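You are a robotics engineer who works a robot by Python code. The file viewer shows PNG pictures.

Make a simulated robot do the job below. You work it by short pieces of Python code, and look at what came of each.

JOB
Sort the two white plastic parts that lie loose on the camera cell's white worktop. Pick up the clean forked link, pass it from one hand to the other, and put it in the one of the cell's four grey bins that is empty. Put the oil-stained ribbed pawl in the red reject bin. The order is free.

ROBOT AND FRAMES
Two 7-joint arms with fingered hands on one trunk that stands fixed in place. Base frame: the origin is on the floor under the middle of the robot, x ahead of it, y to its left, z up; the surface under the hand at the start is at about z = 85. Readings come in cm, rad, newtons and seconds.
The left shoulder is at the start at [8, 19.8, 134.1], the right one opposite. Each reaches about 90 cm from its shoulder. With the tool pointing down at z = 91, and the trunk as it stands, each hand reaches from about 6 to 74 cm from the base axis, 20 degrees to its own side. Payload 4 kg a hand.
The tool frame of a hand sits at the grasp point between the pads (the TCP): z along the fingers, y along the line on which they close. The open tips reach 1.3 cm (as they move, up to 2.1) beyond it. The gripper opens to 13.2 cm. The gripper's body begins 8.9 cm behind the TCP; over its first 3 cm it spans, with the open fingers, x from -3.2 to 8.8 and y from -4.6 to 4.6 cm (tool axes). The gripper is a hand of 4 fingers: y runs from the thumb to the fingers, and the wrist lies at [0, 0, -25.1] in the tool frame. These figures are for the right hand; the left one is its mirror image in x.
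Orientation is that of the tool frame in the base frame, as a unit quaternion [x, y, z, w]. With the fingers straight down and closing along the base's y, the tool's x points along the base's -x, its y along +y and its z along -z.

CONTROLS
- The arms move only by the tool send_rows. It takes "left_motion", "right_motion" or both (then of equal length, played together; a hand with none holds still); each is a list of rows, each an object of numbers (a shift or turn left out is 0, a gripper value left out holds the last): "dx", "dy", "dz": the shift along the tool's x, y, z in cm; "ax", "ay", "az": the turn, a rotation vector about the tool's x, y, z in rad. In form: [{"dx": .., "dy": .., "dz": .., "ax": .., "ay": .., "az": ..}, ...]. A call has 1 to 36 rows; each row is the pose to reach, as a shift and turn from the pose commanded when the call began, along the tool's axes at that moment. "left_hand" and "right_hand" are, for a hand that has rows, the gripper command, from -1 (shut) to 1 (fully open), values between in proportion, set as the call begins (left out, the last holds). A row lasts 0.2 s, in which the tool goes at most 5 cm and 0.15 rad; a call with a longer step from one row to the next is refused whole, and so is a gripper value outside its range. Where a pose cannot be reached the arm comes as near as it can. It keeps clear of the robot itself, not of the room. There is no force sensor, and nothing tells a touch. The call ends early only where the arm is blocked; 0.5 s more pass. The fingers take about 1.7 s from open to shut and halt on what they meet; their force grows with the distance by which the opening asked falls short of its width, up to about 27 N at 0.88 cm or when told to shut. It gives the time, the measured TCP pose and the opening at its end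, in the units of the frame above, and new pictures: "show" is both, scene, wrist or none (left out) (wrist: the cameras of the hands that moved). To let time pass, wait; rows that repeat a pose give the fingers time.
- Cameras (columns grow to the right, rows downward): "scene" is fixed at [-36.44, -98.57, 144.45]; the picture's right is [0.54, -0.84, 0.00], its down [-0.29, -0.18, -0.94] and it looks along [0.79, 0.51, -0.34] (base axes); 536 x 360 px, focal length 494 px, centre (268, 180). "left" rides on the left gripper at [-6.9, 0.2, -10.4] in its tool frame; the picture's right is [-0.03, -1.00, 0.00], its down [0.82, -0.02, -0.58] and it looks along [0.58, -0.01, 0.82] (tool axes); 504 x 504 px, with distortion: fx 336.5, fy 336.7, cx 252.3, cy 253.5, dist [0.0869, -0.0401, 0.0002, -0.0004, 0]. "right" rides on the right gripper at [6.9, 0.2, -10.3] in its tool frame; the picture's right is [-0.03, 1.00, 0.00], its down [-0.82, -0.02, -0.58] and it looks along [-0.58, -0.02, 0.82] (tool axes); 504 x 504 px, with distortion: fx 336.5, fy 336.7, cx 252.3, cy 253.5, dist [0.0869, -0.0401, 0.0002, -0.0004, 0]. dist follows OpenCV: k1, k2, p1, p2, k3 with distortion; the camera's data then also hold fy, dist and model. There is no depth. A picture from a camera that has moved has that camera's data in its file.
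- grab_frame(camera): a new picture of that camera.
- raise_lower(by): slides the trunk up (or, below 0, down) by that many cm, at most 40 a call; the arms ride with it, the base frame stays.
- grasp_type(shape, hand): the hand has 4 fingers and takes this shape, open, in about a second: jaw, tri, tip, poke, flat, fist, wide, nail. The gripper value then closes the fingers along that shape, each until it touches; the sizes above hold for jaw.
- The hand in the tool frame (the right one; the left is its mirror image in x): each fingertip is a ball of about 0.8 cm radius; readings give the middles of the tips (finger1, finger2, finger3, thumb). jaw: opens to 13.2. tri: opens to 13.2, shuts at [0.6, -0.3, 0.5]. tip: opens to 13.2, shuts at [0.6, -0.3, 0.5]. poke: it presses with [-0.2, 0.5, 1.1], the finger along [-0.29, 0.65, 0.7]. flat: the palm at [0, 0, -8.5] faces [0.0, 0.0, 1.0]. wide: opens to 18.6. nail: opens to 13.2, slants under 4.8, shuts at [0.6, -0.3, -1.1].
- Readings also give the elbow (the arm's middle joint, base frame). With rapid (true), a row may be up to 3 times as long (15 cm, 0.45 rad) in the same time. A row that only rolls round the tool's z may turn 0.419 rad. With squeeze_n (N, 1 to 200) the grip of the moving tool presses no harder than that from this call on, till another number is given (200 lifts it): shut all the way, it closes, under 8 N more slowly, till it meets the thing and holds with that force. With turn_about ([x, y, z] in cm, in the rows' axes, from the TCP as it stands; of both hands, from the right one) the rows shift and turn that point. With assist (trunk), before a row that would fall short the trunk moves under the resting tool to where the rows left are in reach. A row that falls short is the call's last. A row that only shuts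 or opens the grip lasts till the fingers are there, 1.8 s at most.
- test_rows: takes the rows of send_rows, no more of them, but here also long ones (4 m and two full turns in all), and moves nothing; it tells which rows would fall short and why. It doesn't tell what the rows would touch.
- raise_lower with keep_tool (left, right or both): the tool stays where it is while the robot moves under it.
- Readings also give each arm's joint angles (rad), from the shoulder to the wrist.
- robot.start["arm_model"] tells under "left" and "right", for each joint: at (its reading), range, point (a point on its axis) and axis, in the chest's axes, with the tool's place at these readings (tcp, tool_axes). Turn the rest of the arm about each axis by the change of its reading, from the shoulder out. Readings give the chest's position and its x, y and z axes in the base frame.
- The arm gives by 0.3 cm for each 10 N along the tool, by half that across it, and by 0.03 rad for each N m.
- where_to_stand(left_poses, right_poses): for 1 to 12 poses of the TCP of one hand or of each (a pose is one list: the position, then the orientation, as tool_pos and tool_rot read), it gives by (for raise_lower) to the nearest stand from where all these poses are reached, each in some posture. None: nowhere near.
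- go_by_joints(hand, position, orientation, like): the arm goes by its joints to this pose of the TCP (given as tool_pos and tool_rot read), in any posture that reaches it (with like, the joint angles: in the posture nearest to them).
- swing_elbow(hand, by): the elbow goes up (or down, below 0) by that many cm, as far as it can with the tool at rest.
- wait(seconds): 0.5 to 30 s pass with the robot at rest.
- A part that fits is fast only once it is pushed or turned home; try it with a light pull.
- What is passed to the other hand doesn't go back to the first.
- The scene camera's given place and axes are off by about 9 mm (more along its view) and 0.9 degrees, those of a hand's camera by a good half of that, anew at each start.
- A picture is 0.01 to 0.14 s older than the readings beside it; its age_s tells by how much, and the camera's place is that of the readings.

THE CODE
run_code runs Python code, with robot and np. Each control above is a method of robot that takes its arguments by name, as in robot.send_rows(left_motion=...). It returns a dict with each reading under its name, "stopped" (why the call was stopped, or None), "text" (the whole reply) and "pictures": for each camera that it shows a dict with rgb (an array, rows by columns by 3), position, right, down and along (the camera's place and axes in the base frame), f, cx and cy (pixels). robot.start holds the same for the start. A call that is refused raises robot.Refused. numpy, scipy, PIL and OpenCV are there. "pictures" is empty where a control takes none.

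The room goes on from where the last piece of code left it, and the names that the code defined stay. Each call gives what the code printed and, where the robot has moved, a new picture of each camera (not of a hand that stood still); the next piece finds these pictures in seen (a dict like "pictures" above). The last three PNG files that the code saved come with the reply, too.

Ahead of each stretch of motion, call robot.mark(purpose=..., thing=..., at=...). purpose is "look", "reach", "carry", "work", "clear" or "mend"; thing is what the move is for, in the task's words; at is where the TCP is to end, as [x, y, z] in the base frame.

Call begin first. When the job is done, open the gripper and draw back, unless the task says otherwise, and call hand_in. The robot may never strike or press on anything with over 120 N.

Request:
begin()

```text
The code runs in /workdir/runs/start0.
time: 0.0
left_tool_pos: [63.07, -9.79, 123.73]
left_tool_rot: [0.001, 1.0, 0.0, -0.001]
left_finger_gap: 13.17
left_shape: jaw
left_fingertips: [[-1.8, 7.38, 0.54], [1.86, 7.41, 0.49], [1.81, -7.32, 0.52], [-1.89, -7.38, 0.52]]
left_joint angles: [-0.496, 1.522, 0.152, 0.368, 1.92, 2.78, -2.295]
left_elbow: [37.17, 4.19, 138.58]
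right_tool_pos: [68.22, -19.79, 110.41]
right_tool_rot: [0.0, 1.0, 0.001, 0.0]
right_finger_gap: 13.2
right_shape: jaw
right_fingertips: [[1.76, 7.3, 0.48], [-1.75, 7.43, 0.52], [-1.8, -7.37, 0.43], [1.75, -7.34, 0.57]]
right_joint angles: [0.0, 0.977, 0.367, 0.723, 1.836, 2.873, 0.265]
right_elbow: [39.1, -19.62, 124.31]
trunk travel left (down, up): [-75.0, 9.0]
chest position: [0.48, -0.24, 134.1]
chest axes: [[1.0, 0.0, -0.004], [0.0, 1.0, 0.001], [0.004, -0.001, 1.0]]
at 0 s; pictures: scene, right, left
```

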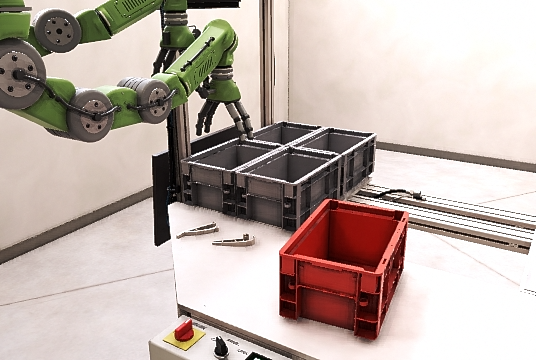

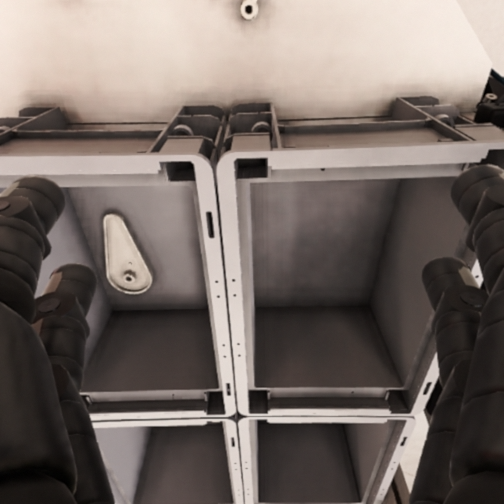

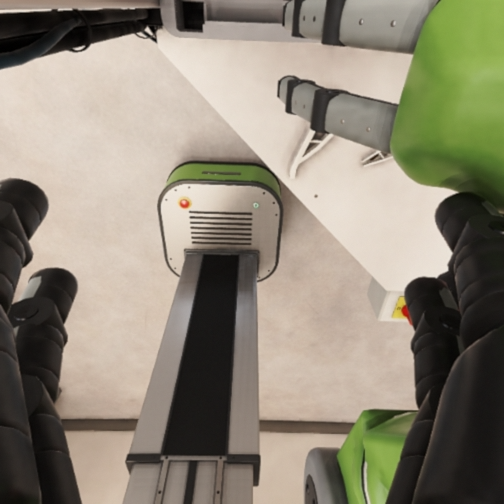

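```python
from PIL import Image
import json
S=robot.start
print(S.keys())
for k,v in S['pictures'].items():
    print(k,{a:(b if a!='rgb' else b.shape) for a,b in v.items()})
    im=Image.fromarray(v['rgb'])
    im.resize((im.width*3,im.height*3),Image.LANCZOS).save(f's_{k}.png')
print(json.dumps(S['arm_model']))
```

```text
dict_keys(['stopped', 'text', 'time', 'left_tool_pos', 'left_tool_rot', 'left_finger_gap', 'left_shape', 'left_fingertips', 'left_joint angles', 'left_elbow', 'right_tool_pos', 'right_tool_rot', 'right_finger_gap', 'right_shape', 'right_fingertips', 'right_joint angles', 'right_elbow', 'trunk travel left (down, up)', 'chest position', 'chest axes', 'pictures', 'arm_model'])
scene {'position': array([-36.44, -98.57, 144.45]), 'right': array([ 0.5373, -0.8434,  0.    ]), 'down': array([-0.2869, -0.1828, -0.9404]), 'along': array([ 0.7931,  0.5053, -0.3401]), 'f': 494.5, 'cx': 268.0, 'cy': 180.0, 'age_s': 0.025, 'rgb': (360, 536, 3)}
right {'position': array([ 61.2 , -19.73, 120.71]), 'right': array([0.0245, 0.9997, 0.0025]), 'down': array([ 0.8163, -0.0215,  0.5772]), 'along': array([ 0.5772, -0.0122, -0.8166]), 'f': 336.5, 'cx': 252.3, 'cy': 253.5, 'fy': 336.7, 'dist': array([ 0.0869, -0.0401,  0.0002, -0.0004,  0.    ]), 'model': 'radial', 'age_s': 0.042, 'rgb': (504, 504, 3)}
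left {'position': array([ 70.1 ,  -9.72, 134.06]), 'right': array([ 0.0255, -0.9997, -0.001 ]), 'down': array([-0.8149, -0.0214,  0.5792]), 'along': array([-0.5791, -0.0139, -0.8151]), 'f': 336.5, 'cx': 252.3, 'cy': 253.5, 'fy': 336.7, 'dist': array([ 0.0869, -0.0401,  0.0002, -0.0004,  0.    ]), 'model': 'radial', 'age_s': 0.052, 'rgb': (504, 504, 3)}
{"left": {"at": [-0.49602, 1.52228, 0.15115, 0.36826, 1.91951, 2.78048, -2.29598], "range": [[-1.8675, 1.8675], [-1.15192, 2.16421], [-0.45379, 1.65806], [0.03491, 2.56563], [-2.86234, 2.86234], [-2.86234, 2.86234], [-3.00197, 3.00197]], "point": [[7.43, 19.9, 10.03], [7.47, 19.89, 0.02], [22.22, 11.91, -0.72], [36.57, 4.14, 4.65], [45.65, -0.78, 5.91], [61.88, -9.57, 15.39], [61.93, -9.58, 8.39]], "axis": [[-0.004, 0.001, 1.0], [-0.476, -0.8795, -0.001], [-0.476, -0.8795, -0.001], [-0.476, -0.8795, -0.001], [-0.7819, 0.4237, -0.4572], [-0.5779, 0.6486, 0.4954], [-0.0069, 0.0013, 1.0]], "slides": [false, false, false, false, false, false, false], "tcp": [62.05, -9.6, -9.74], "tool_axes": [[-1.0, -0.0002, -0.0069], [-0.0002, 1.0, -0.0013], [0.0069, -0.0013, -1.0]]}, "right": {"at": [-0.00017, 0.97773, 0.36652, 0.72204, 1.83574, 2.87211, 0.26512], "range": [[-1.8675, 1.8675], [-1.15192, 2.16421], [-0.45379, 1.65806], [0.03491, 2.56563], [-2.86234, 2.86234], [-2.86234, 2.86234], [-3.00197, 3.00197]], "point": [[7.43, -19.6, 10.07], [7.47, -19.61, 0.06], [21.43, -19.62, -9.27], [38.61, -19.62, -9.46], [48.9, -19.62, -7.95], [67.12, -19.6, 1.99], [67.17, -19.61, -5.01]], "axis": [[0.004, -0.001, -1.0], [0.0001, -1.0, 0.001], [0.0001, -1.0, 0.001], [0.0001, -1.0, 0.001], [0.8779, 0.0006, 0.4789], [0.8393, 0.2263, -0.4944], [0.0072, -0.0009, -1.0]], "slides": [false, false, false, false, false, false, false], "tcp": [67.3, -19.62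, -23.14], "tool_axes": [[-1.0, 0.0001, -0.0072], [0.0001, 1.0, -0.0009], [0.0072, -0.0009, -1.0]]}}
at 0 s; pictures: s_scene.png, s_right.png, s_left.png
```

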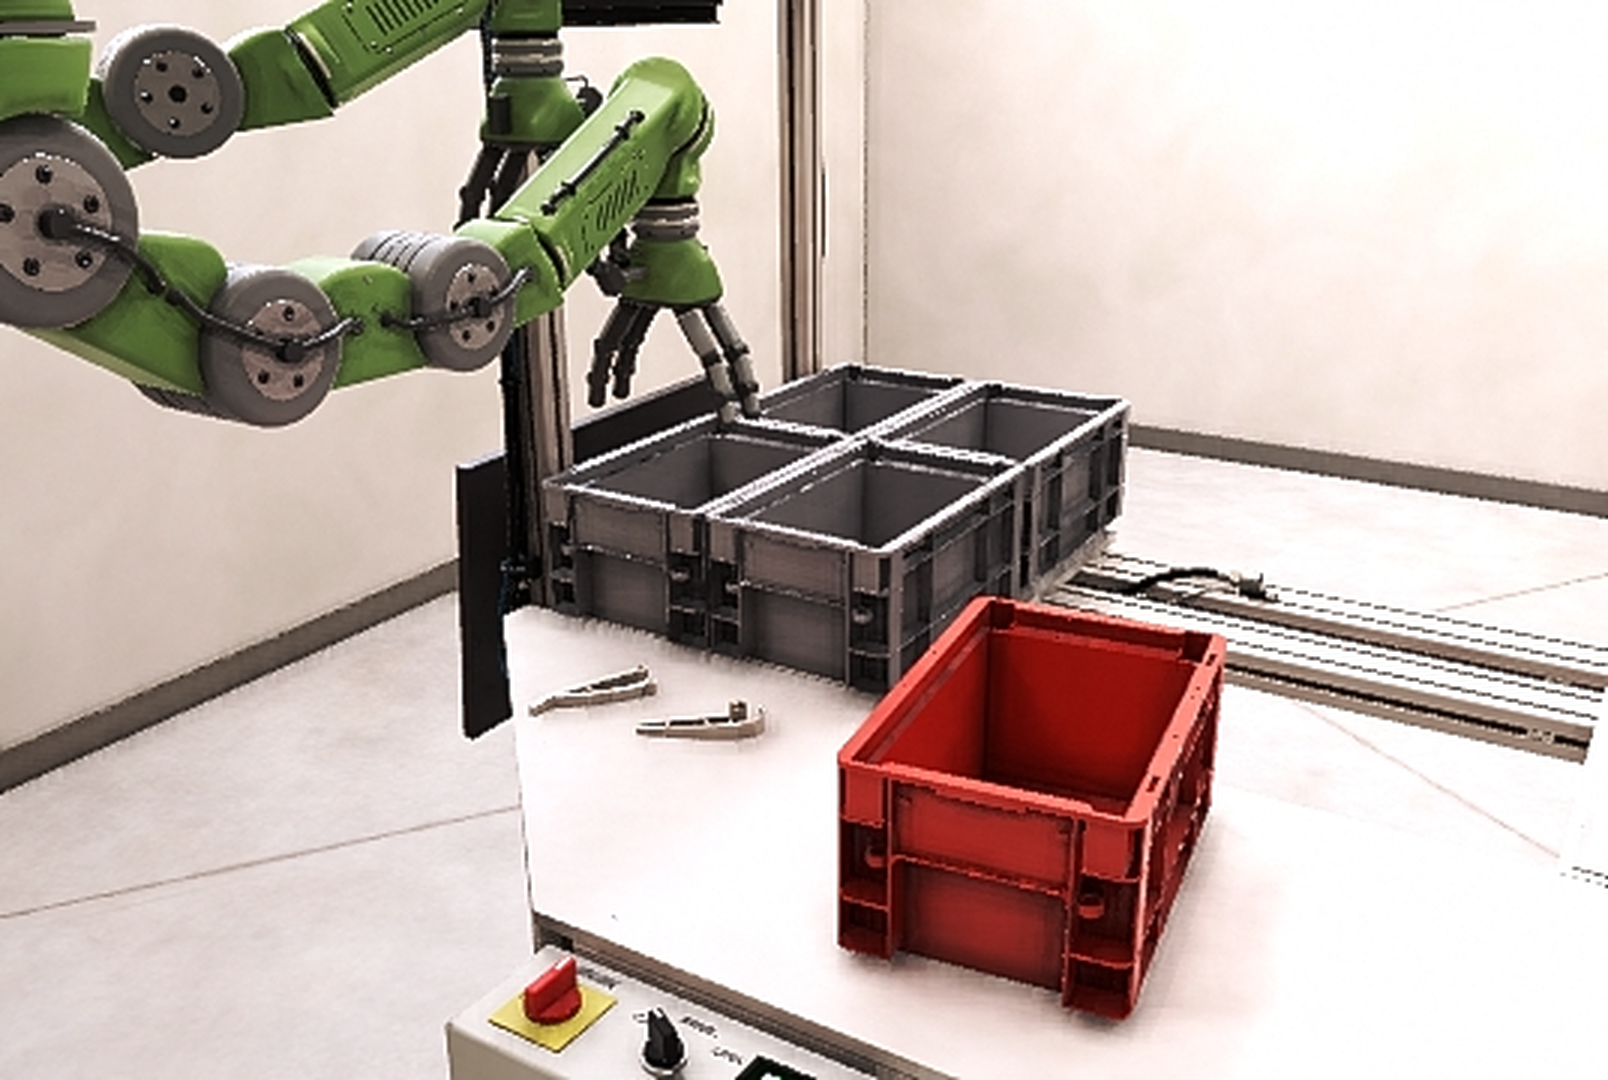

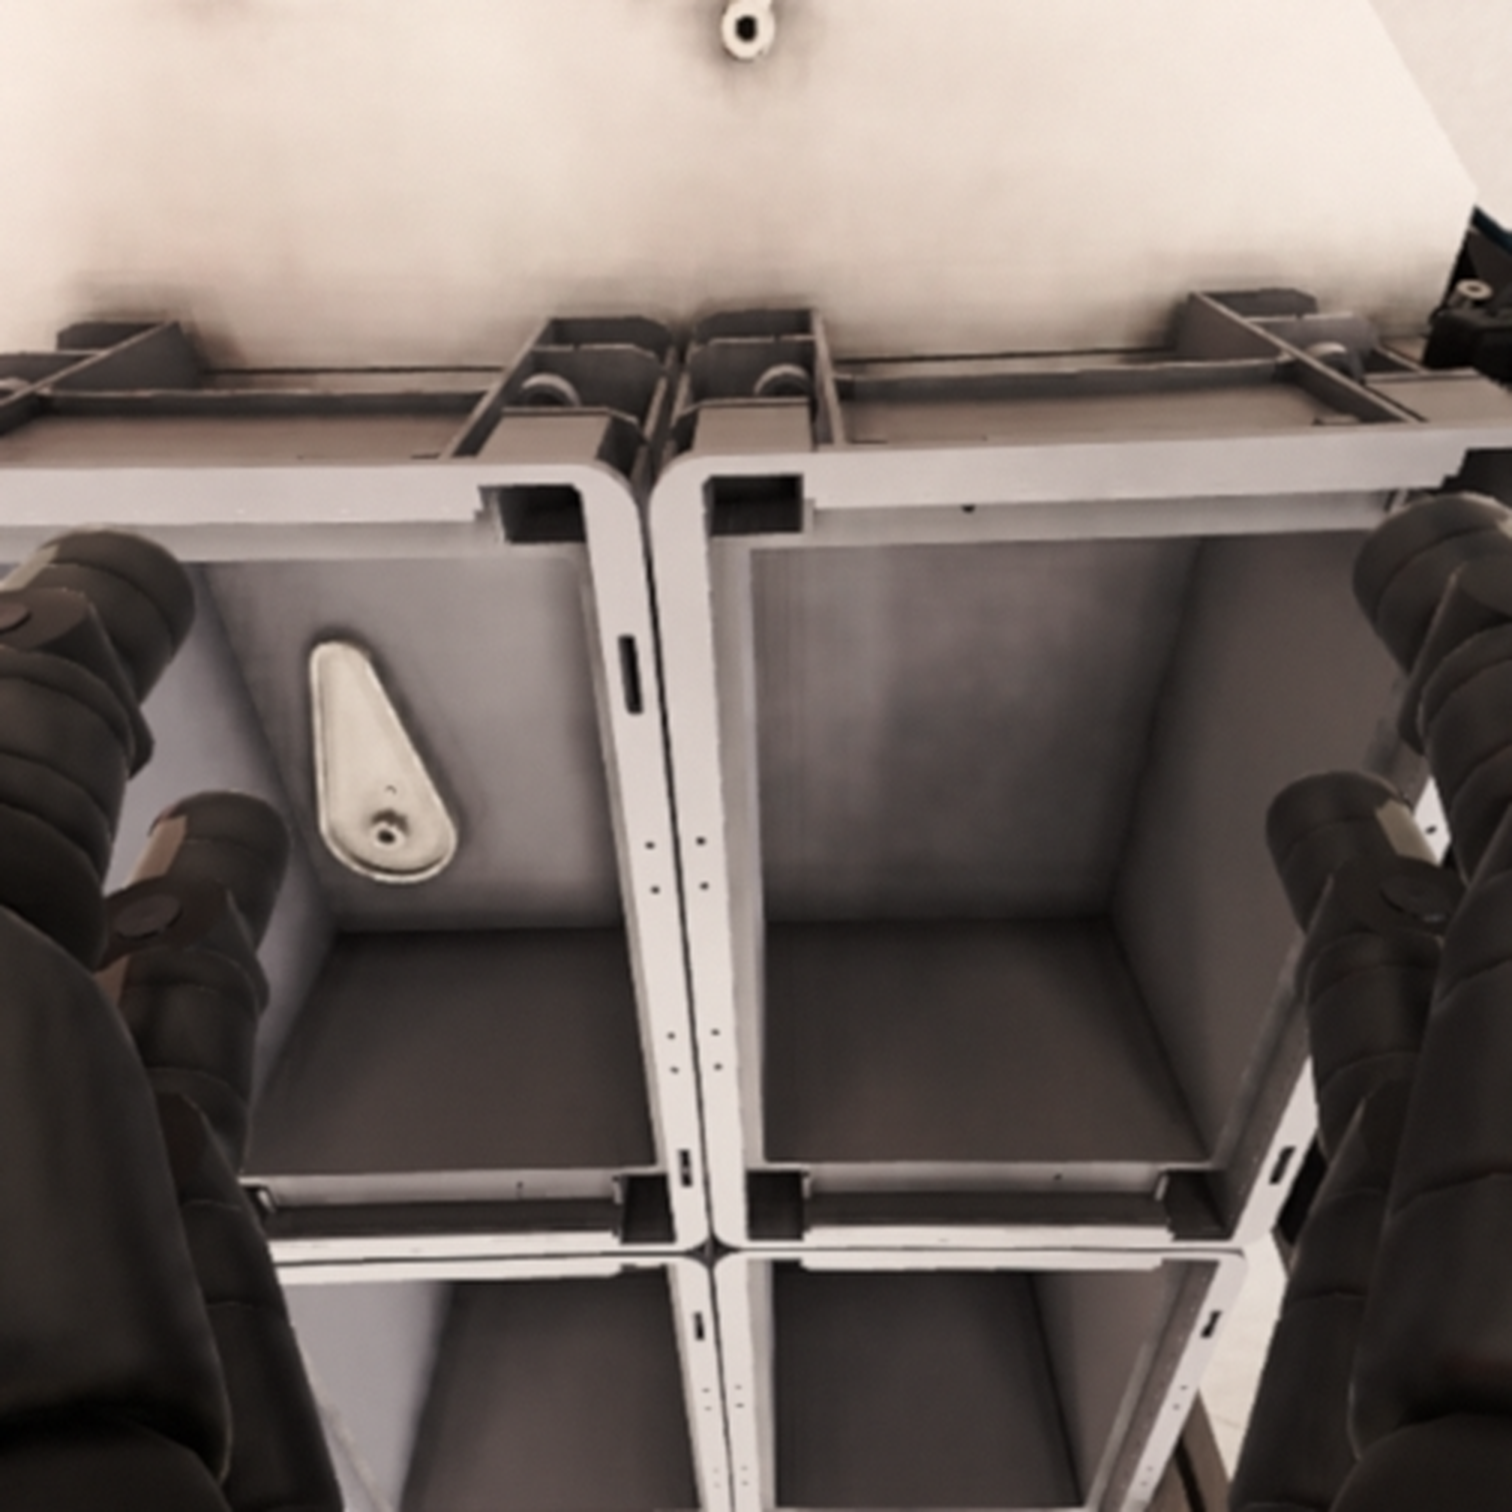

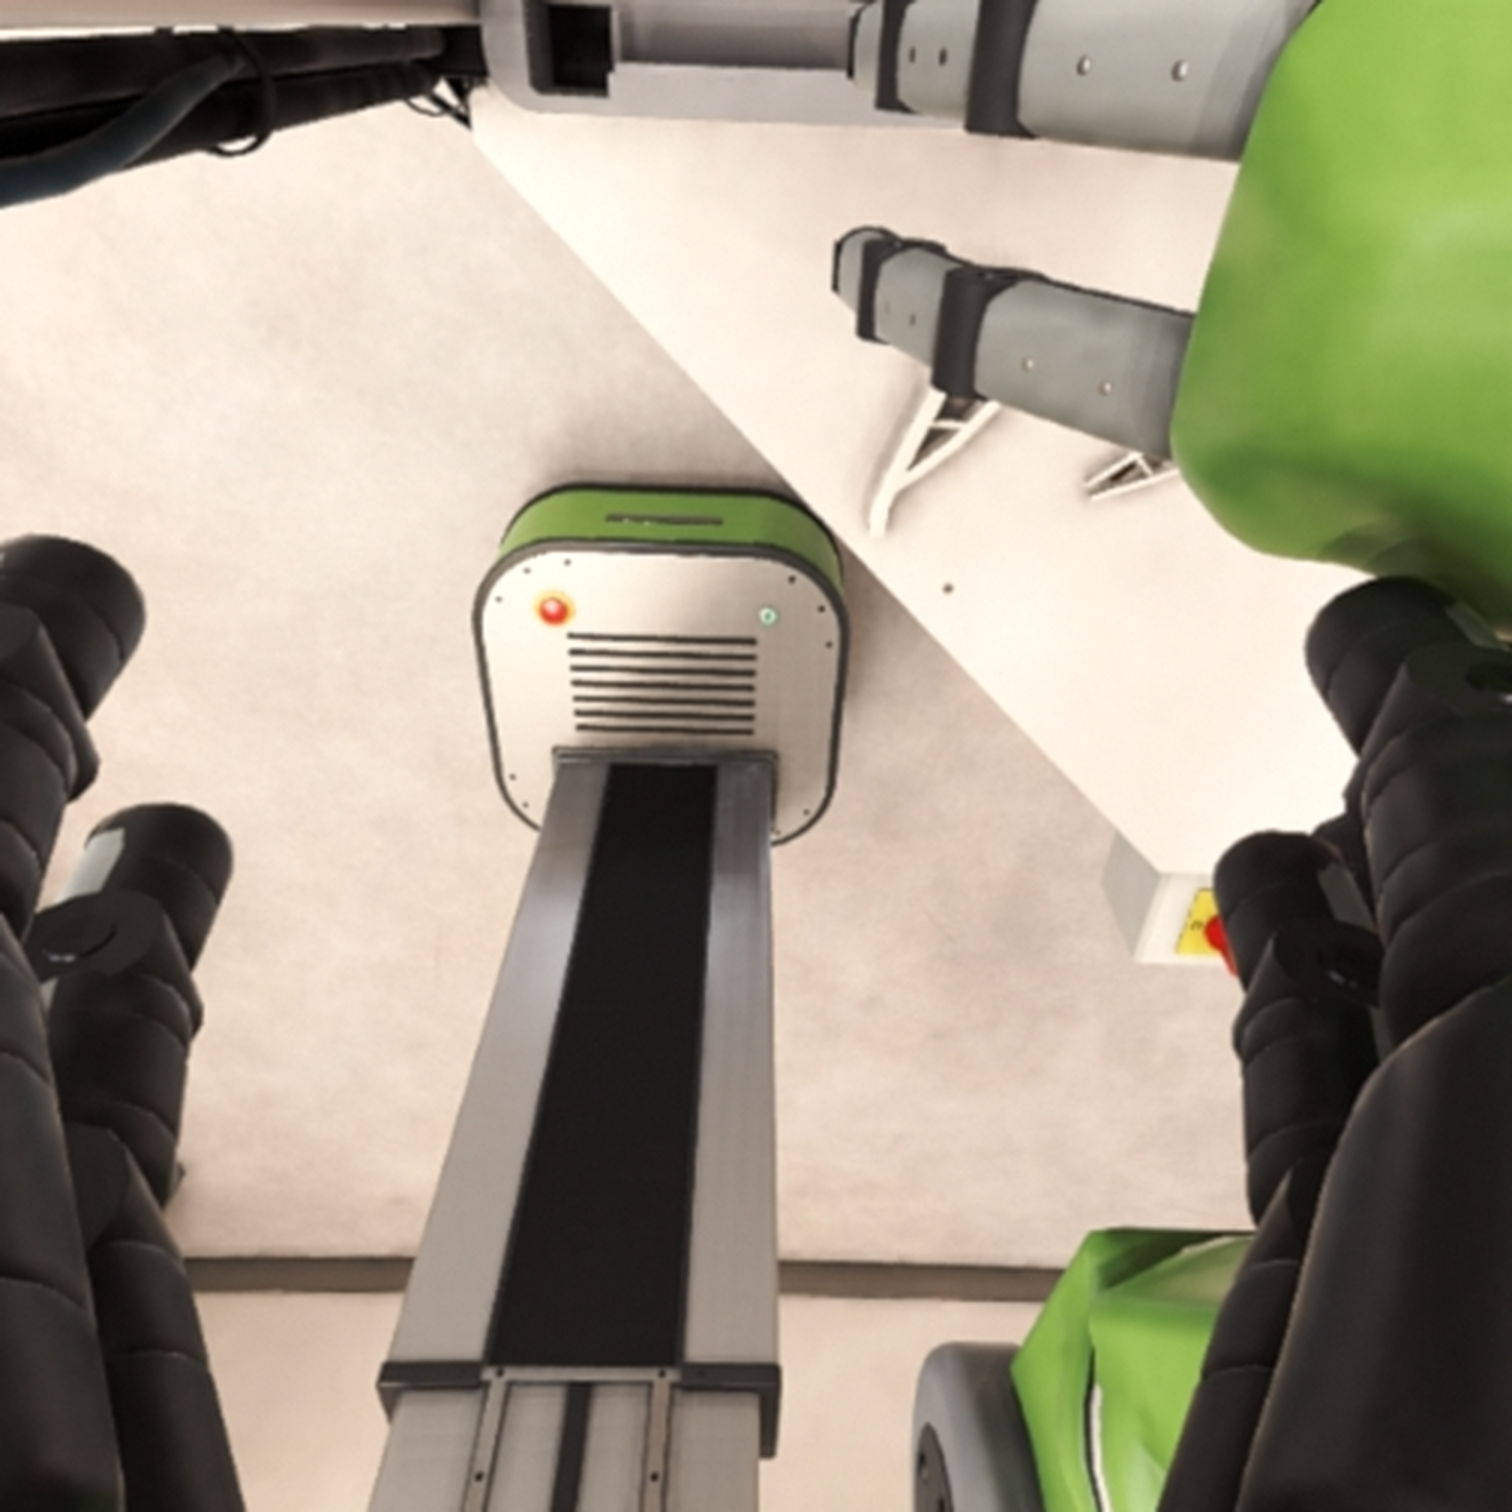

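```python
import cv2
from scipy.spatial.transform import Rotation as Rot
np.set_printoptions(precision=2,suppress=True,linewidth=150)
def ray(p,u,v):
    fx=p['f'];fy=p.get('fy',fx)
    if 'dist' in p and p['dist'] is not None:
        K=np.array([[fx,0,p['cx']],[0,fy,p['cy']],[0,0,1.]])
        x,y=cv2.undistortPoints(np.array([[[u,v]]],float),K,np.array(p['dist'],float))[0,0]
    else:
        x,y=(u-p['cx'])/fx,(v-p['cy'])/fy
    d=x*np.array(p['right'])+y*np.array(p['down'])+np.array(p['along'])
    return np.array(p['position'],float),d/np.linalg.norm(d)
def onz(p,u,v,z):
    o,d=ray(p,u,v); return o+d*(z-o[2])/d[2]
def proj(p,X):
    X=np.atleast_2d(np.array(X,float))-p['position']
    c=np.stack([X@p['right'],X@p['down'],X@p['along']],1)
    x=c[:,0]/c[:,2];y=c[:,1]/c[:,2]
    if 'dist' in p:
        k1,k2,p1,p2,k3=p['dist'];r2=x*x+y*y;f=1+k1*r2+k2*r2**2+k3*r2**3
        x,y=x*f+2*p1*x*y+p2*(r2+2*x*x),y*f+p1*(r2+2*y*y)+2*p2*x*y
    return np.stack([x*p['f']+p['cx'],y*p.get('fy',p['f'])+p['cy']],1)
def tri(obs):
    A=np.zeros((3,3));b=np.zeros(3);rs=[]
    for p,u,v in obs:
        o,d=ray(p,u,v);M=np.eye(3)-np.outer(d,d);A+=M;b+=M@o;rs.append((o,M))
    X=np.linalg.solve(A,b)
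    return X,[round(float(np.linalg.norm(M@(X-o))),2) for o,M in rs]
def crop(p,box,s,name,grid=10,gain=None):
    from PIL import ImageDraw
    a=p['rgb']
    if gain is not None:
        lo,hi=gain; a=(np.clip((a.astype(float)-lo)/(hi-lo),0,1)*255).astype(np.uint8)
    im=Image.fromarray(a).crop(box); im=im.resize((im.width*s,im.height*s),Image.BICUBIC)
    d=ImageDraw.Draw(im)
    if grid:
        for u in range((box[0]//grid+1)*grid,box[2],grid):
            x=(u-box[0]+.5)*s; d.line([(x,0),(x,8)],fill=(0,0,255)); d.text((x+2,8),str(u),fill=(0,0,255))
        for v in range((box[1]//grid+1)*grid,box[3],grid):
            y=(v-box[1]+.5)*s; d.line([(0,y),(8,y)],fill=(0,0,255)); d.text((10,y-5),str(v),fill=(0,0,255))
    im.save(name); return im
P0=S['pictures']
crop(P0['scene'],(165,200,275,265),12,'a.png')
crop(P0['left'],(270,110,410,200),10,'b.png')
for n,(u,v) in dict(tipA=(177,237),hubA=(215,225),tipB=(213,244),hubB=(252,240)).items(): print(n,onz(P0['scene'],u,v,85))
print(onz(P0['left'],292,177,85),onz(P0['left'],363,165,85),onz(P0['right'],249,9,86))
print(tri([(P0['scene'],177,237),(P0['left'],292,177)]))
print(tri([(P0['scene'],213,243),(P0['left'],363,165)]))
```

```text
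tipA [ 51.2  -13.81  85.  ]
hubA [ 62.64 -17.7   85.  ]
tipB [ 53.18 -24.49  85.  ]
hubB [ 60.54 -31.76  85.  ]
[ 49.78 -16.27  85.  ] [ 51.84 -26.63  85.  ] [ 61.29 -19.91  86.  ]
(array([ 49.87, -15.77,  86.04]), [0.49, 0.49])
(array([ 52.05, -25.93,  86.21]), [0.37, 0.37])
at 0 s; pictures: a.png, b.png
```

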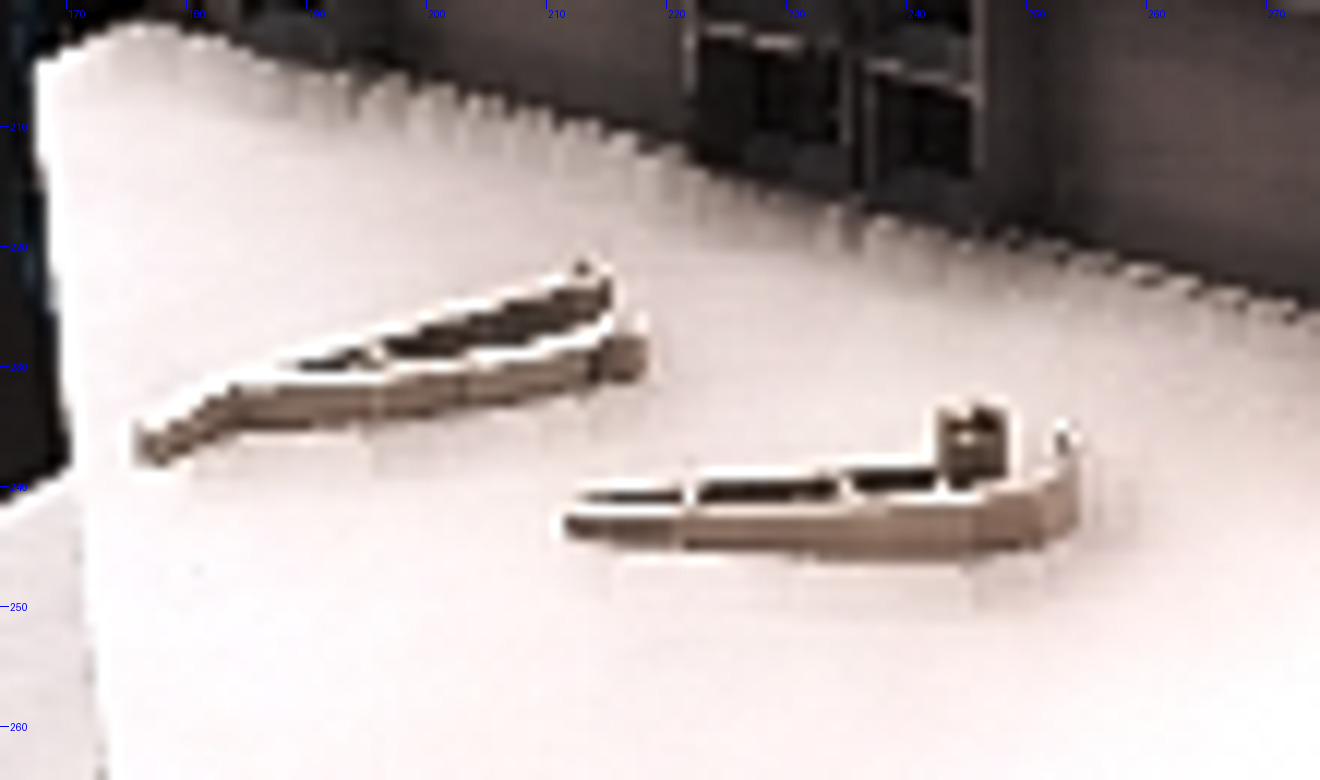

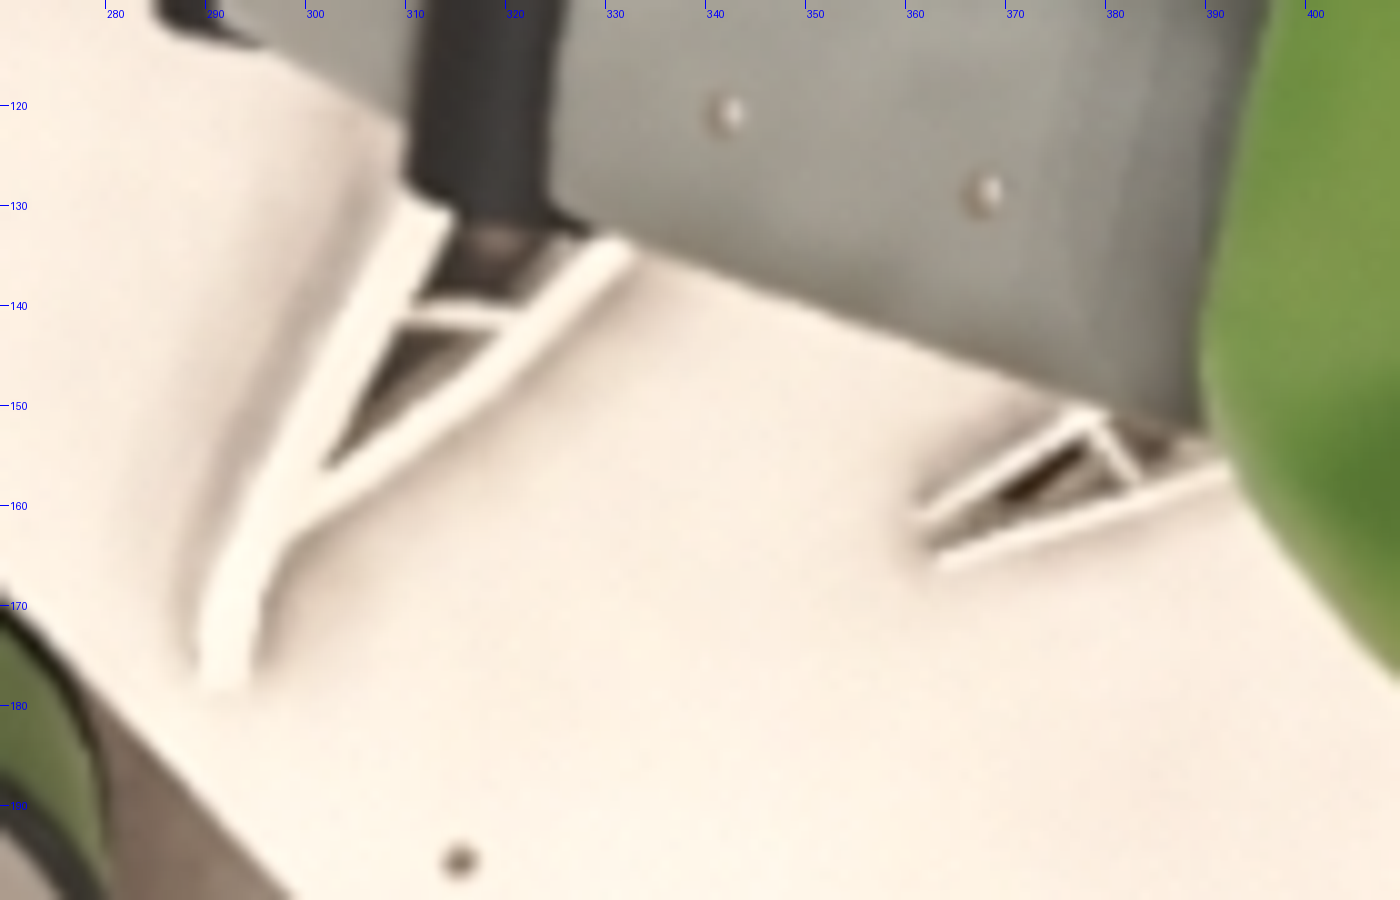

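```python
crop(P0['scene'],(145,95,395,245),6,'a.png',grid=10)
crop(P0['scene'],(265,185,425,350),7,'b.png',grid=10)
crop(P0['scene'],(130,0,310,170),7,'c.png',grid=10)
R_=P0['right'];Sc=P0['scene'];L_=P0['left']
print('mid front',tri([(R_,217,153),(Sc,236,172)]))
print('centre',tri([(R_,237,417),(Sc,287,146)]))
for n,(u,v) in dict(fm=(217,153),c=(237,417),ll=(414,417),lf=(503,141),floor_far_l=(371,305),floor_far_r=(255,307),floor_near=(330,181)).items():
    print(n,onz(R_,u,v,99.7),onz(R_,u,v,85.5))
for n,(u,v) in dict(a=(181,160),b=(295,184),c=(377,134),d=(283,121),r1=(279,253),r2=(382,275),r3=(409,213),r4=(326,199)).items():
    print(n,onz(Sc,u,v,99.7))
print('left cam bin corner',onz(L_,163,35,99.7), 'table corner',onz(L_,158,45,85),onz(R_,492,65,85), onz(L_,386,291,85))
```

```text
mid front (array([ 67.96, -21.84, 100.13]), [0.24, 0.24])
centre (array([ 95.31, -22.01, 101.23]), [0.32, 0.32])
fm [ 68.28 -22.07  99.7 ] [ 73.07 -23.64  85.5 ]
c [ 98.66 -22.33  99.7 ] [123.98 -24.09  85.5 ]
ll [98.83 -2.56 99.7 ] [124.26   9.04  85.5 ]
lf [68.17 -4.77 99.7 ] [72.88  5.35 85.5 ]
floor_far_l [ 81.65 -10.12  99.7 ] [95.48 -3.62 85.5 ]
floor_far_r [ 81.68 -19.95  99.7 ] [ 95.52 -20.1   85.5 ]
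floor_near [ 70.33 -14.78  99.7 ] [ 76.51 -11.43  85.5 ]
a [68.77 -0.63 99.7 ]
b [ 69.11 -39.65  99.7 ]
c [129.76 -38.98  99.7 ]
d [129.21  -0.09  99.7 ]
r1 [ 34.83 -55.63  99.7 ]
r2 [ 37.62 -74.87  99.7 ]
r3 [ 66.55 -70.51  99.7 ]
r4 [ 64.08 -51.07  99.7 ]
left cam bin corner [67.98 -2.24 99.7 ] table corner [66.04  1.7  85.  ] [66.13  1.95 85.  ] [ 27.12 -36.37  85.  ]
at 0 s; pictures: a.png, b.png, c.png
```

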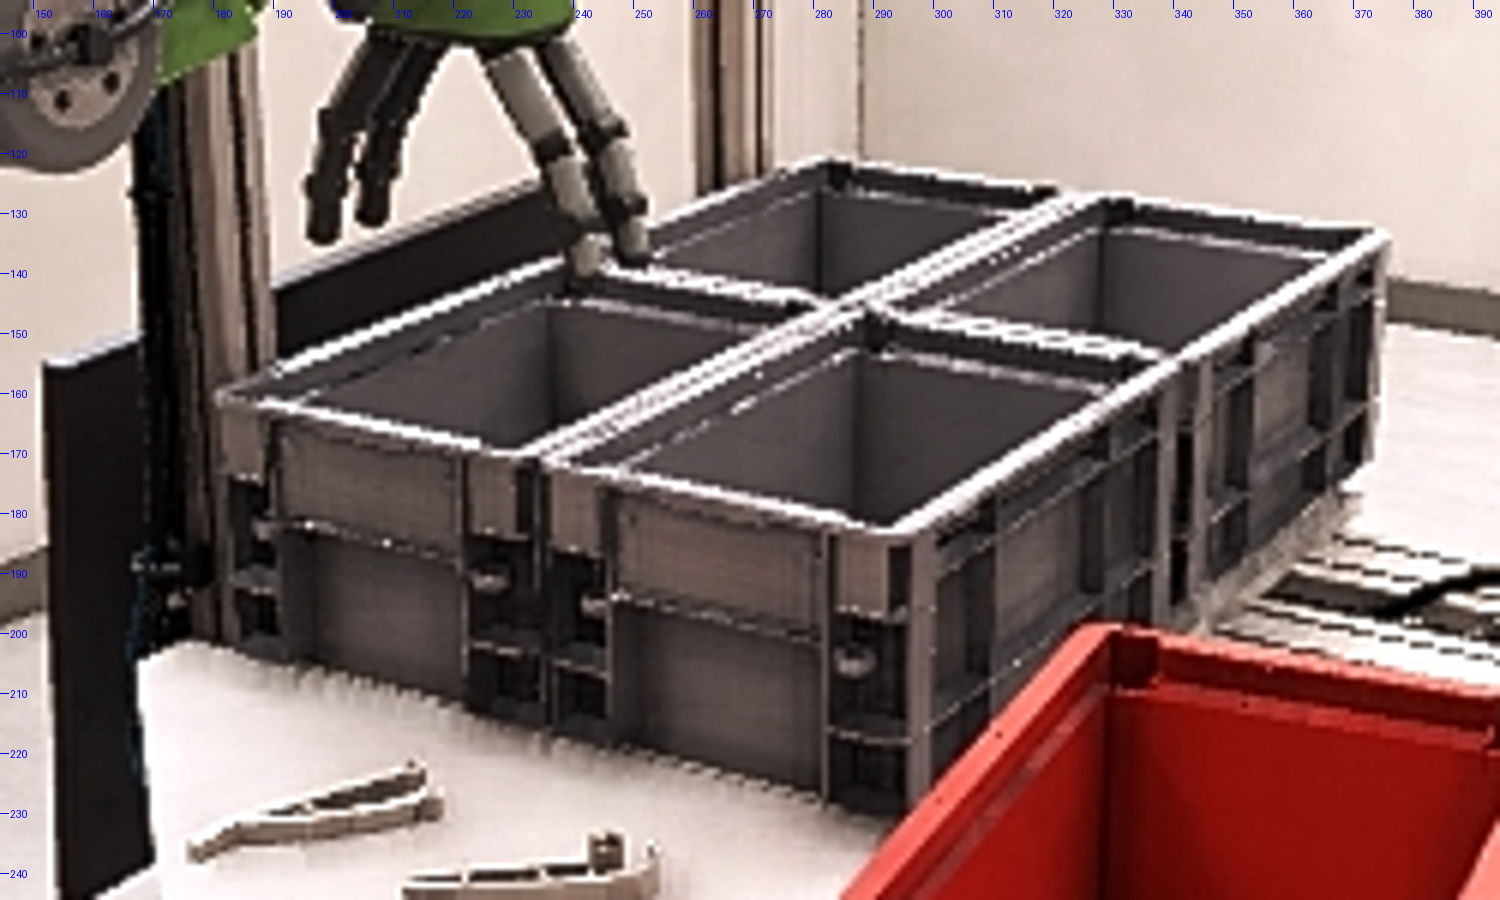

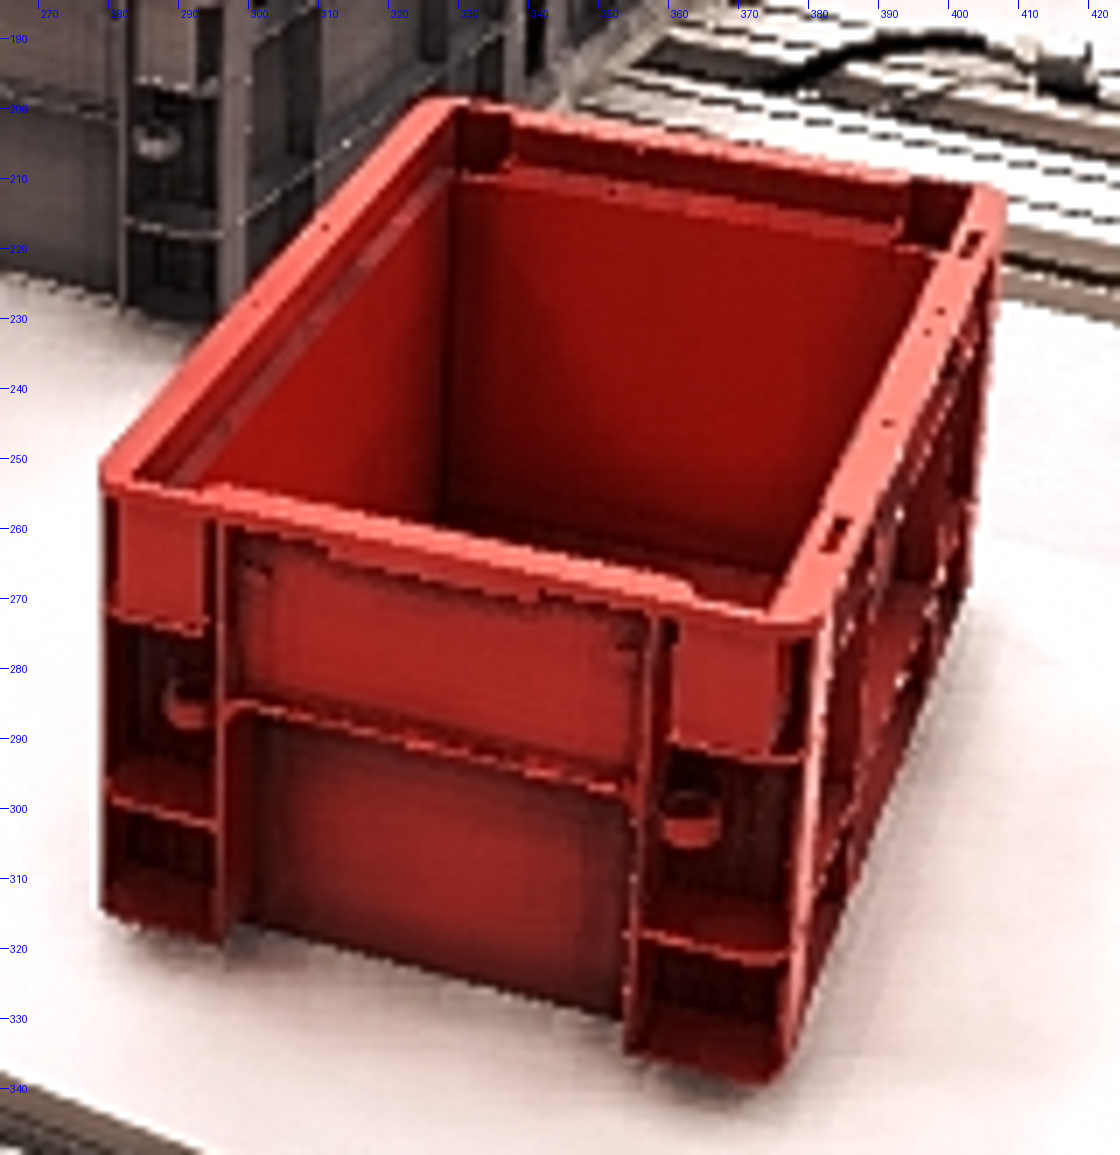

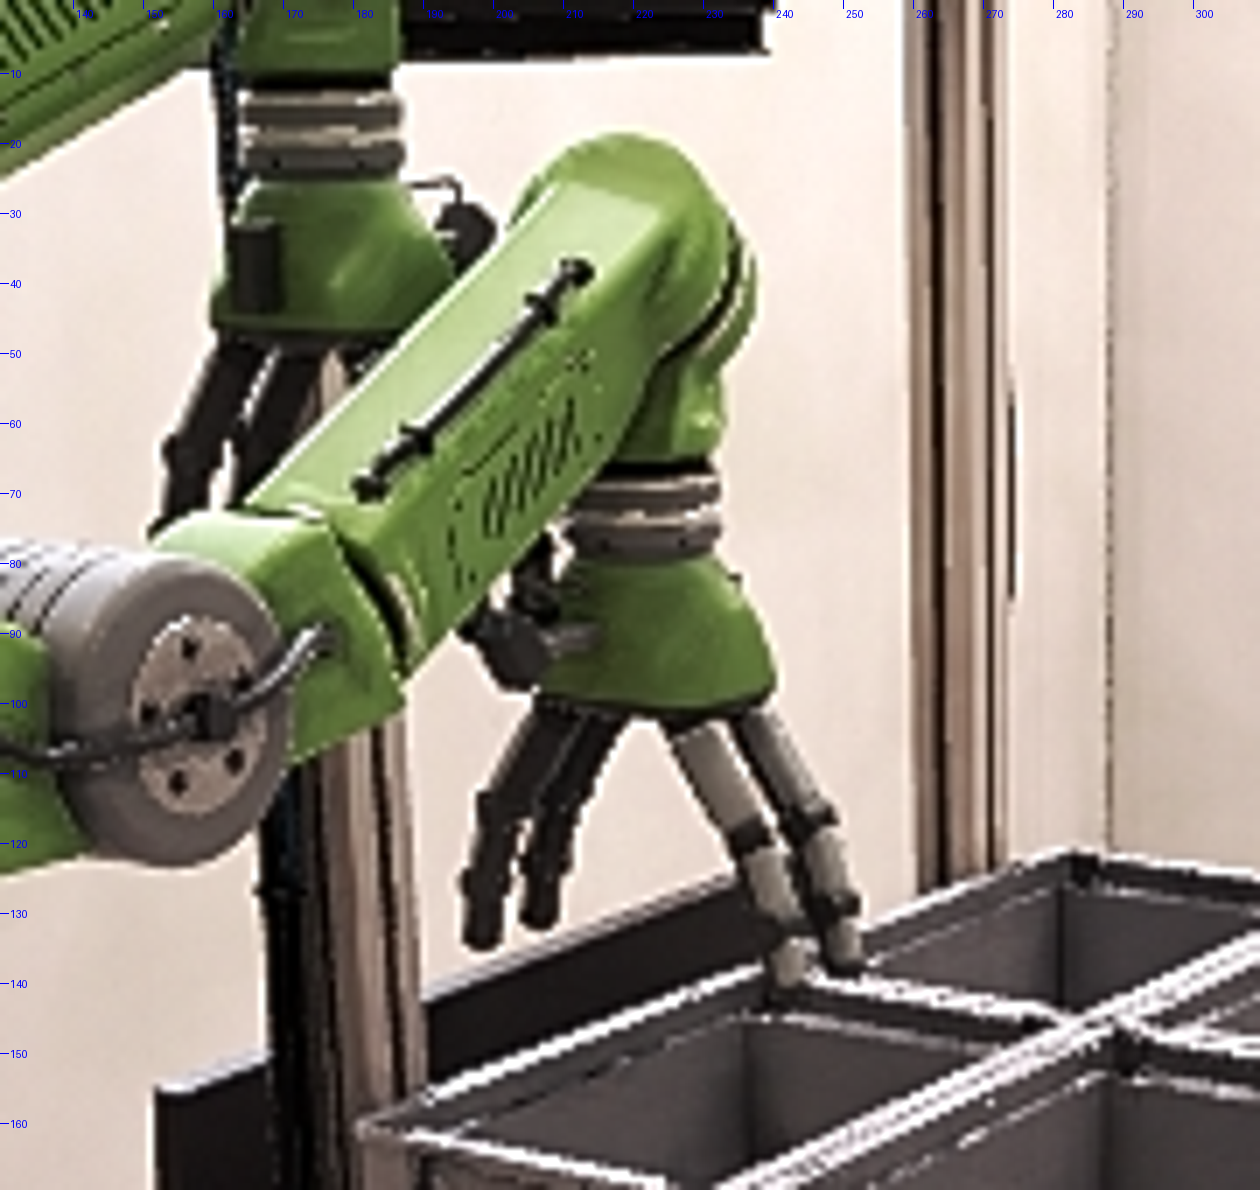

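```python
from scipy.optimize import least_squares
AM=S['arm_model']
state=dict(S)
def chest(st=None):
    st=st or state
    return np.array(st['chest position'],float),np.array(st['chest axes'],float).T
def fk(hand,q,cp=None,cR=None):
    m=AM[hand]
    if cp is None: cp,cR=chest()
    Rm=np.eye(3);t=np.zeros(3);pts=[]
    for i in range(7):
        a=np.array(m['axis'][i]);a=a/np.linalg.norm(a);p=np.array(m['point'][i])
        pts.append(Rm@p+t)
        Ri=Rot.from_rotvec(a*(q[i]-m['at'][i])).as_matrix()
        t=Rm@(p-Ri@p)+t;Rm=Rm@Ri
    tcp=Rm@np.array(m['tcp'])+t;Rt=Rm@np.array(m['tool_axes']).T
    return cR@tcp+cp,cR@Rt,np.array([cR@p+cp for p in pts])
for h in('left','right'):
    p,Rm,pts=fk(h,S[h+'_joint angles']);print(h,p,'\n',Rm,'\n',pts)
def ik(hand,p,Rm,q0,dz=0,w=0.02):
    cp,cR=chest();cp=cp+[0,0,dz]
    rg=np.array(AM[hand]['range']);q0=np.clip(np.array(q0,float),rg[:,0]+1e-3,rg[:,1]-1e-3)
    def f(q):
        a,B,_=fk(hand,q,cp,cR)
        return np.r_[a-p,20*Rot.from_matrix(Rm.T@B).as_rotvec(),w*(q-q0)]
    r=least_squares(f,q0,bounds=(rg[:,0],rg[:,1]))
    return r.x,np.linalg.norm(r.fun[:3]),np.linalg.norm(r.fun[3:6])/20
RD=np.diag([-1.,1,-1])
def Rz(d): return Rot.from_euler('z',d,degrees=True).as_matrix()
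def Ry(d): return Rot.from_euler('y',d,degrees=True).as_matrix()
def Rx(d): return Rot.from_euler('x',d,degrees=True).as_matrix()
def pose(h,st=None):
    st=st or state
    return np.array(st[h+'_tool_pos'],float),Rot.from_quat(st[h+'_tool_rot']).as_matrix()
def torows(p0,R0,poses):
    rows=[]
    for p,Rm in poses:
        d=R0.T@(np.array(p)-p0);a=Rot.from_matrix(R0.T@Rm).as_rotvec()
        rows.append(dict(dx=float(d[0]),dy=float(d[1]),dz=float(d[2]),ax=float(a[0]),ay=float(a[1]),az=float(a[2])))
    return rows
p0,R0=pose('right')
r=robot.test_rows(right_motion=torows(p0,R0,[([53,-27,104],Rz(-40)@RD),([56.5,-30.5,86.3],Rz(-40)@RD),([53,-35,106],Rz(-30)@RD),([48,-63,106],Rz(9)@RD),([48,-63,88],Rz(9)@RD)]))
print(r)
def Q(Rm): return list(Rot.from_matrix(Rm).as_quat())
for tilt in (10,20,30,40):
  for x in (80,84,88):
    print(tilt,x,robot.where_to_stand(right_poses=[[x,-12,89]+Q(Ry(-tilt)@RD)])['text'])
```

```text
left [ 62.5   -9.83 124.12] 
 [[-1. -0.  0.]
 [-0.  1. -0.]
 [-0. -0. -1.]] 
 [[  7.95  19.65 144.12]
 [  7.95  19.65 134.11]
 [ 22.7   11.67 133.3 ]
 [ 37.07   3.9  138.61]
 [ 46.15  -1.02 139.83]
 [ 62.42  -9.82 149.25]
 [ 62.44  -9.83 142.25]]
right [ 67.69 -19.82 110.68] 
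 [[-1.  0.  0.]
 [ 0.  1.  0.]
 [-0.  0. -1.]] 
 [[  7.95 -19.85 144.12]
 [  7.95 -19.85 134.11]
 [ 21.87 -19.85 124.71]
 [ 39.05 -19.86 124.45]
 [ 49.34 -19.86 125.93]
 [ 67.59 -19.85 135.81]
 [ 67.62 -19.85 128.81]]
{'stopped': None, 'text': 'every row is in reach\nright fingertips at the last pose, as now bent (base frame): [[44.7, -56.0, 87.6], [48.3, -55.4, 87.6], [50.6, -70.0, 87.6], [47.1, -70.6, 87.6]]', 'every row is in reach': '', 'right fingertips at the last pose, as now bent (base frame)': [[44.7, -56.0, 87.6], [48.3, -55.4, 87.6], [50.6, -70.0, 87.6], [47.1, -70.6, 87.6]], 'pictures': {}}
10 80 by: None
10 84 by: None
10 88 by: None
20 80 by: None
20 84 by: None
20 88 by: None
30 80 by: -10.0
30 84 by: None
30 88 by: None
40 80 by: -10.0
40 84 by: None
40 88 by: None
at 0 s; pictures: scene
```

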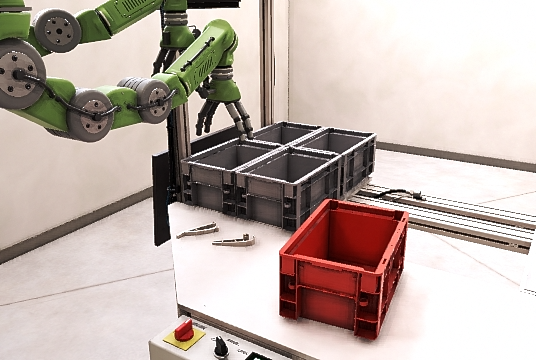

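```python
qr=np.array(S['right_joint angles'])
for tilt in (15,20,30,40):
  for x in (78,80,82,84):
    for dz in (-10,-20):
      q,e1,e2=ik('right',np.array([x,-12,89.]),Ry(-tilt)@RD,qr,dz)
      cp,cR=chest();pts=fk('right',q,cp+[0,0,dz],cR)[2]
      print(tilt,x,dz,q,round(e1,2),round(e2,3),'elbow',pts[3],'wrist',pts[5])
for x,t in((82,30),(84,40),(80,20)):
    print(robot.test_rows(right_motion=torows(p0,R0,[([x,-12,105],Ry(-t)@RD),([x,-12,95],Ry(-t)@RD),([x,-12,89],Ry(-t)@RD)]))['text'])
```

```text
15 78 -10 [-0.12  1.4  -0.21  0.33  2.68  1.49  1.27] 0.1 0.006 elbow [ 41.19 -15.75 118.4 ] wrist [ 71.25 -12.04 113.25]
15 78 -20 [-0.12  1.35 -0.06  0.52  2.51  1.89  1.09] 0.0 0.0 elbow [ 41.24 -15.74 109.43] wrist [ 71.49 -12.   113.27]
15 80 -10 [-0.12  1.4  -0.21  0.33  2.7   1.42  1.29] 0.98 0.054 elbow [ 41.19 -15.88 118.31] wrist [ 71.24 -12.29 113.06]
15 80 -20 [-0.12  1.55 -0.21  0.33  2.61  1.65  1.19] 0.54 0.032 elbow [ 41.68 -15.82 113.56] wrist [ 72.18 -12.17 113.06]
15 82 -10 [-0.12  1.4  -0.21  0.33  2.73  1.36  1.31] 1.89 0.102 elbow [ 41.18 -16.01 118.18] wrist [ 71.23 -12.54 112.82]
15 82 -20 [-0.12  1.55 -0.21  0.33  2.64  1.58  1.22] 1.38 0.081 elbow [ 41.69 -15.94 113.37] wrist [ 72.2  -12.41 112.7 ]
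15 84 -10 [-0.11  1.39 -0.21  0.33  2.75  1.3   1.33] 2.85 0.149 elbow [ 41.17 -16.13 118.04] wrist [ 71.21 -12.77 112.56]
15 84 -20 [-0.11  1.54 -0.21  0.33  2.67  1.51  1.24] 2.25 0.129 elbow [ 41.7  -16.06 113.16] wrist [ 72.22 -12.63 112.3 ]
20 78 -10 [-0.13  1.07 -0.    0.66  2.6   1.66  1.2 ] 0.0 0.0 elbow [ 38.96 -15.89 111.29] wrist [ 69.4  -12.   112.61]
20 78 -20 [-0.13  1.14  0.08  0.73  2.46  1.96  1.05] 0.0 0.0 elbow [ 39.96 -15.77 104.68] wrist [ 69.4  -12.   112.61]
20 80 -10 [-0.12  1.39 -0.21  0.33  2.71  1.37  1.32] 0.12 0.007 elbow [ 41.13 -15.75 118.05] wrist [ 71.13 -12.04 112.58]
20 80 -20 [-0.12  1.33 -0.05  0.53  2.55  1.77  1.14] 0.0 0.0 elbow [ 41.15 -15.75 108.82] wrist [ 71.4  -12.   112.61]
20 82 -10 [-0.12  1.39 -0.21  0.33  2.73  1.3   1.34] 1.05 0.055 elbow [ 41.12 -15.89 117.91] wrist [ 71.11 -12.31 112.3 ]
20 82 -20 [-0.12  1.54 -0.21  0.33  2.65  1.53  1.25] 0.53 0.031 elbow [ 41.67 -15.82 113.19] wrist [ 72.16 -12.16 112.36]
20 84 -10 [-0.11  1.38 -0.21  0.33  2.76  1.24  1.35] 2.02 0.102 elbow [ 41.1  -16.03 117.75] wrist [ 71.08 -12.57 112.  ]
20 84 -20 [-0.12  1.54 -0.21  0.33  2.68  1.46  1.27] 1.41 0.079 elbow [ 41.68 -15.95 112.96] wrist [ 72.18 -12.41 111.91]
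30 78 -10 [-0.14  0.81  0.12  0.94  2.59  1.61  1.23] 0.0 0.0 elbow [ 35.47 -16.1  105.34] wrist [ 65.43 -12.   110.76]
30 78 -20 [-0.14  0.9   0.19  1.    2.46  1.9   1.08] 0.0 0.0 elbow [ 37.33 -15.84  98.96] wrist [ 65.43 -12.   110.76]
30 80 -10 [-0.13  0.93  0.06  0.8   2.63  1.51  1.27] 0.0 0.0 elbow [ 37.12 -16.01 107.75] wrist [ 67.43 -12.   110.76]
30 80 -20 [-0.13  1.    0.13  0.88  2.52  1.8   1.13] 0.0 0.0 elbow [ 38.52 -15.82 101.1 ] wrist [ 67.43 -12.   110.76]
30 82 -10 [-0.13  1.09 -0.03  0.62  2.69  1.37  1.32] 0.0 0.0 elbow [ 38.96 -15.9  111.16] wrist [ 69.43 -12.   110.76]
30 82 -20 [-0.13  1.12  0.06  0.73  2.57  1.67  1.19] 0.0 0.0 elbow [ 39.74 -15.8  103.83] wrist [ 69.43 -12.   110.76]
30 84 -10 [-0.12  1.36 -0.21  0.33  2.77  1.1   1.42] 0.35 0.016 elbow [ 40.93 -15.79 117.03] wrist [ 70.75 -12.11 110.63]
30 84 -20 [-0.12  1.32 -0.07  0.52  2.65  1.49  1.27] 0.0 0.0 elbow [ 41.05 -15.76 108.14] wrist [ 71.43 -12.   110.76]
40 78 -10 [-0.14  0.64  0.16  1.12  2.63  1.45  1.3 ] 0.0 0.0 elbow [ 32.2  -16.32 101.42] wrist [ 61.84 -12.   108.25]
40 78 -20 [-0.14  0.72  0.23  1.19  2.51  1.75  1.15] 0.0 0.0 elbow [ 34.55 -15.98  94.72] wrist [ 61.84 -12.   108.25]
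40 80 -10 [-0.14  0.73  0.12  1.01  2.65  1.37  1.33] 0.0 0.0 elbow [ 33.84 -16.22 103.15] wrist [ 63.84 -12.   108.25]
40 80 -20 [-0.14  0.8   0.2   1.09  2.55  1.67  1.19] 0.0 0.0 elbow [ 35.8  -15.94  96.34] wrist [ 63.84 -12.   108.25]
40 82 -10 [-0.13  0.83  0.07  0.88  2.68  1.29  1.36] 0.0 0.0 elbow [ 35.55 -16.11 105.25] wrist [ 65.84 -12.   108.25]
40 82 -20 [-0.13  0.89  0.15  0.98  2.58  1.58  1.23] 0.0 0.0 elbow [ 37.07 -15.91  98.22] wrist [ 65.84 -12.   108.25]
40 84 -10 [-0.13  0.96  0.01  0.73  2.72  1.18  1.4 ] 0.0 0.0 elbow [ 37.38 -16.   108.  ] wrist [ 67.84 -12.   108.25]
40 84 -20 [-0.13  1.    0.1   0.85  2.62  1.48  1.27] 0.0 0.0 elbow [ 38.37 -15.87 100.5 ] wrist [ 67.84 -12.   108.25]
right hand would fall short: row 1, 2, 3 (row 1: the arm would meet the other arm; short by 14.6 cm and 0.471 rad; the last pose is in reach with the trunk moved by -5.0 cm; with assist the robot looks for a place from which the rows are in reach)
right fingertips at the last pose, as now bent (base frame): [[80.4, -4.6, 87.7], [83.5, -4.6, 89.5], [83.5, -19.4, 89.5], [80.4, -19.4, 87.7]]
right hand would fall short: row 1, 2, 3 (row 1: the arm would meet the other arm; short by 16.0 cm and 0.611 rad; the last pose is in reach with the trunk moved by -5.0 cm; with assist the robot looks for a place from which the rows are in reach)
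right fingertips at the last pose, as now bent (base frame): [[82.6, -4.6, 87.5], [85.4, -4.6, 89.8], [85.4, -19.4, 89.8], [82.6, -19.4, 87.5]]
right hand would fall short: row 1, 2, 3 (row 1: the arm would meet the other arm; short by 13.2 cm and 0.297 rad; no clear posture reaches the last pose from here; with assist the robot looks for a place from which the rows are in reach)
right fingertips at the last pose, as now bent (base frame): [[78.2, -4.6, 87.9], [81.5, -4.6, 89.2], [81.5, -19.4, 89.2], [78.2, -19.4, 88.0]]
at 0 s; pictures: scene
```

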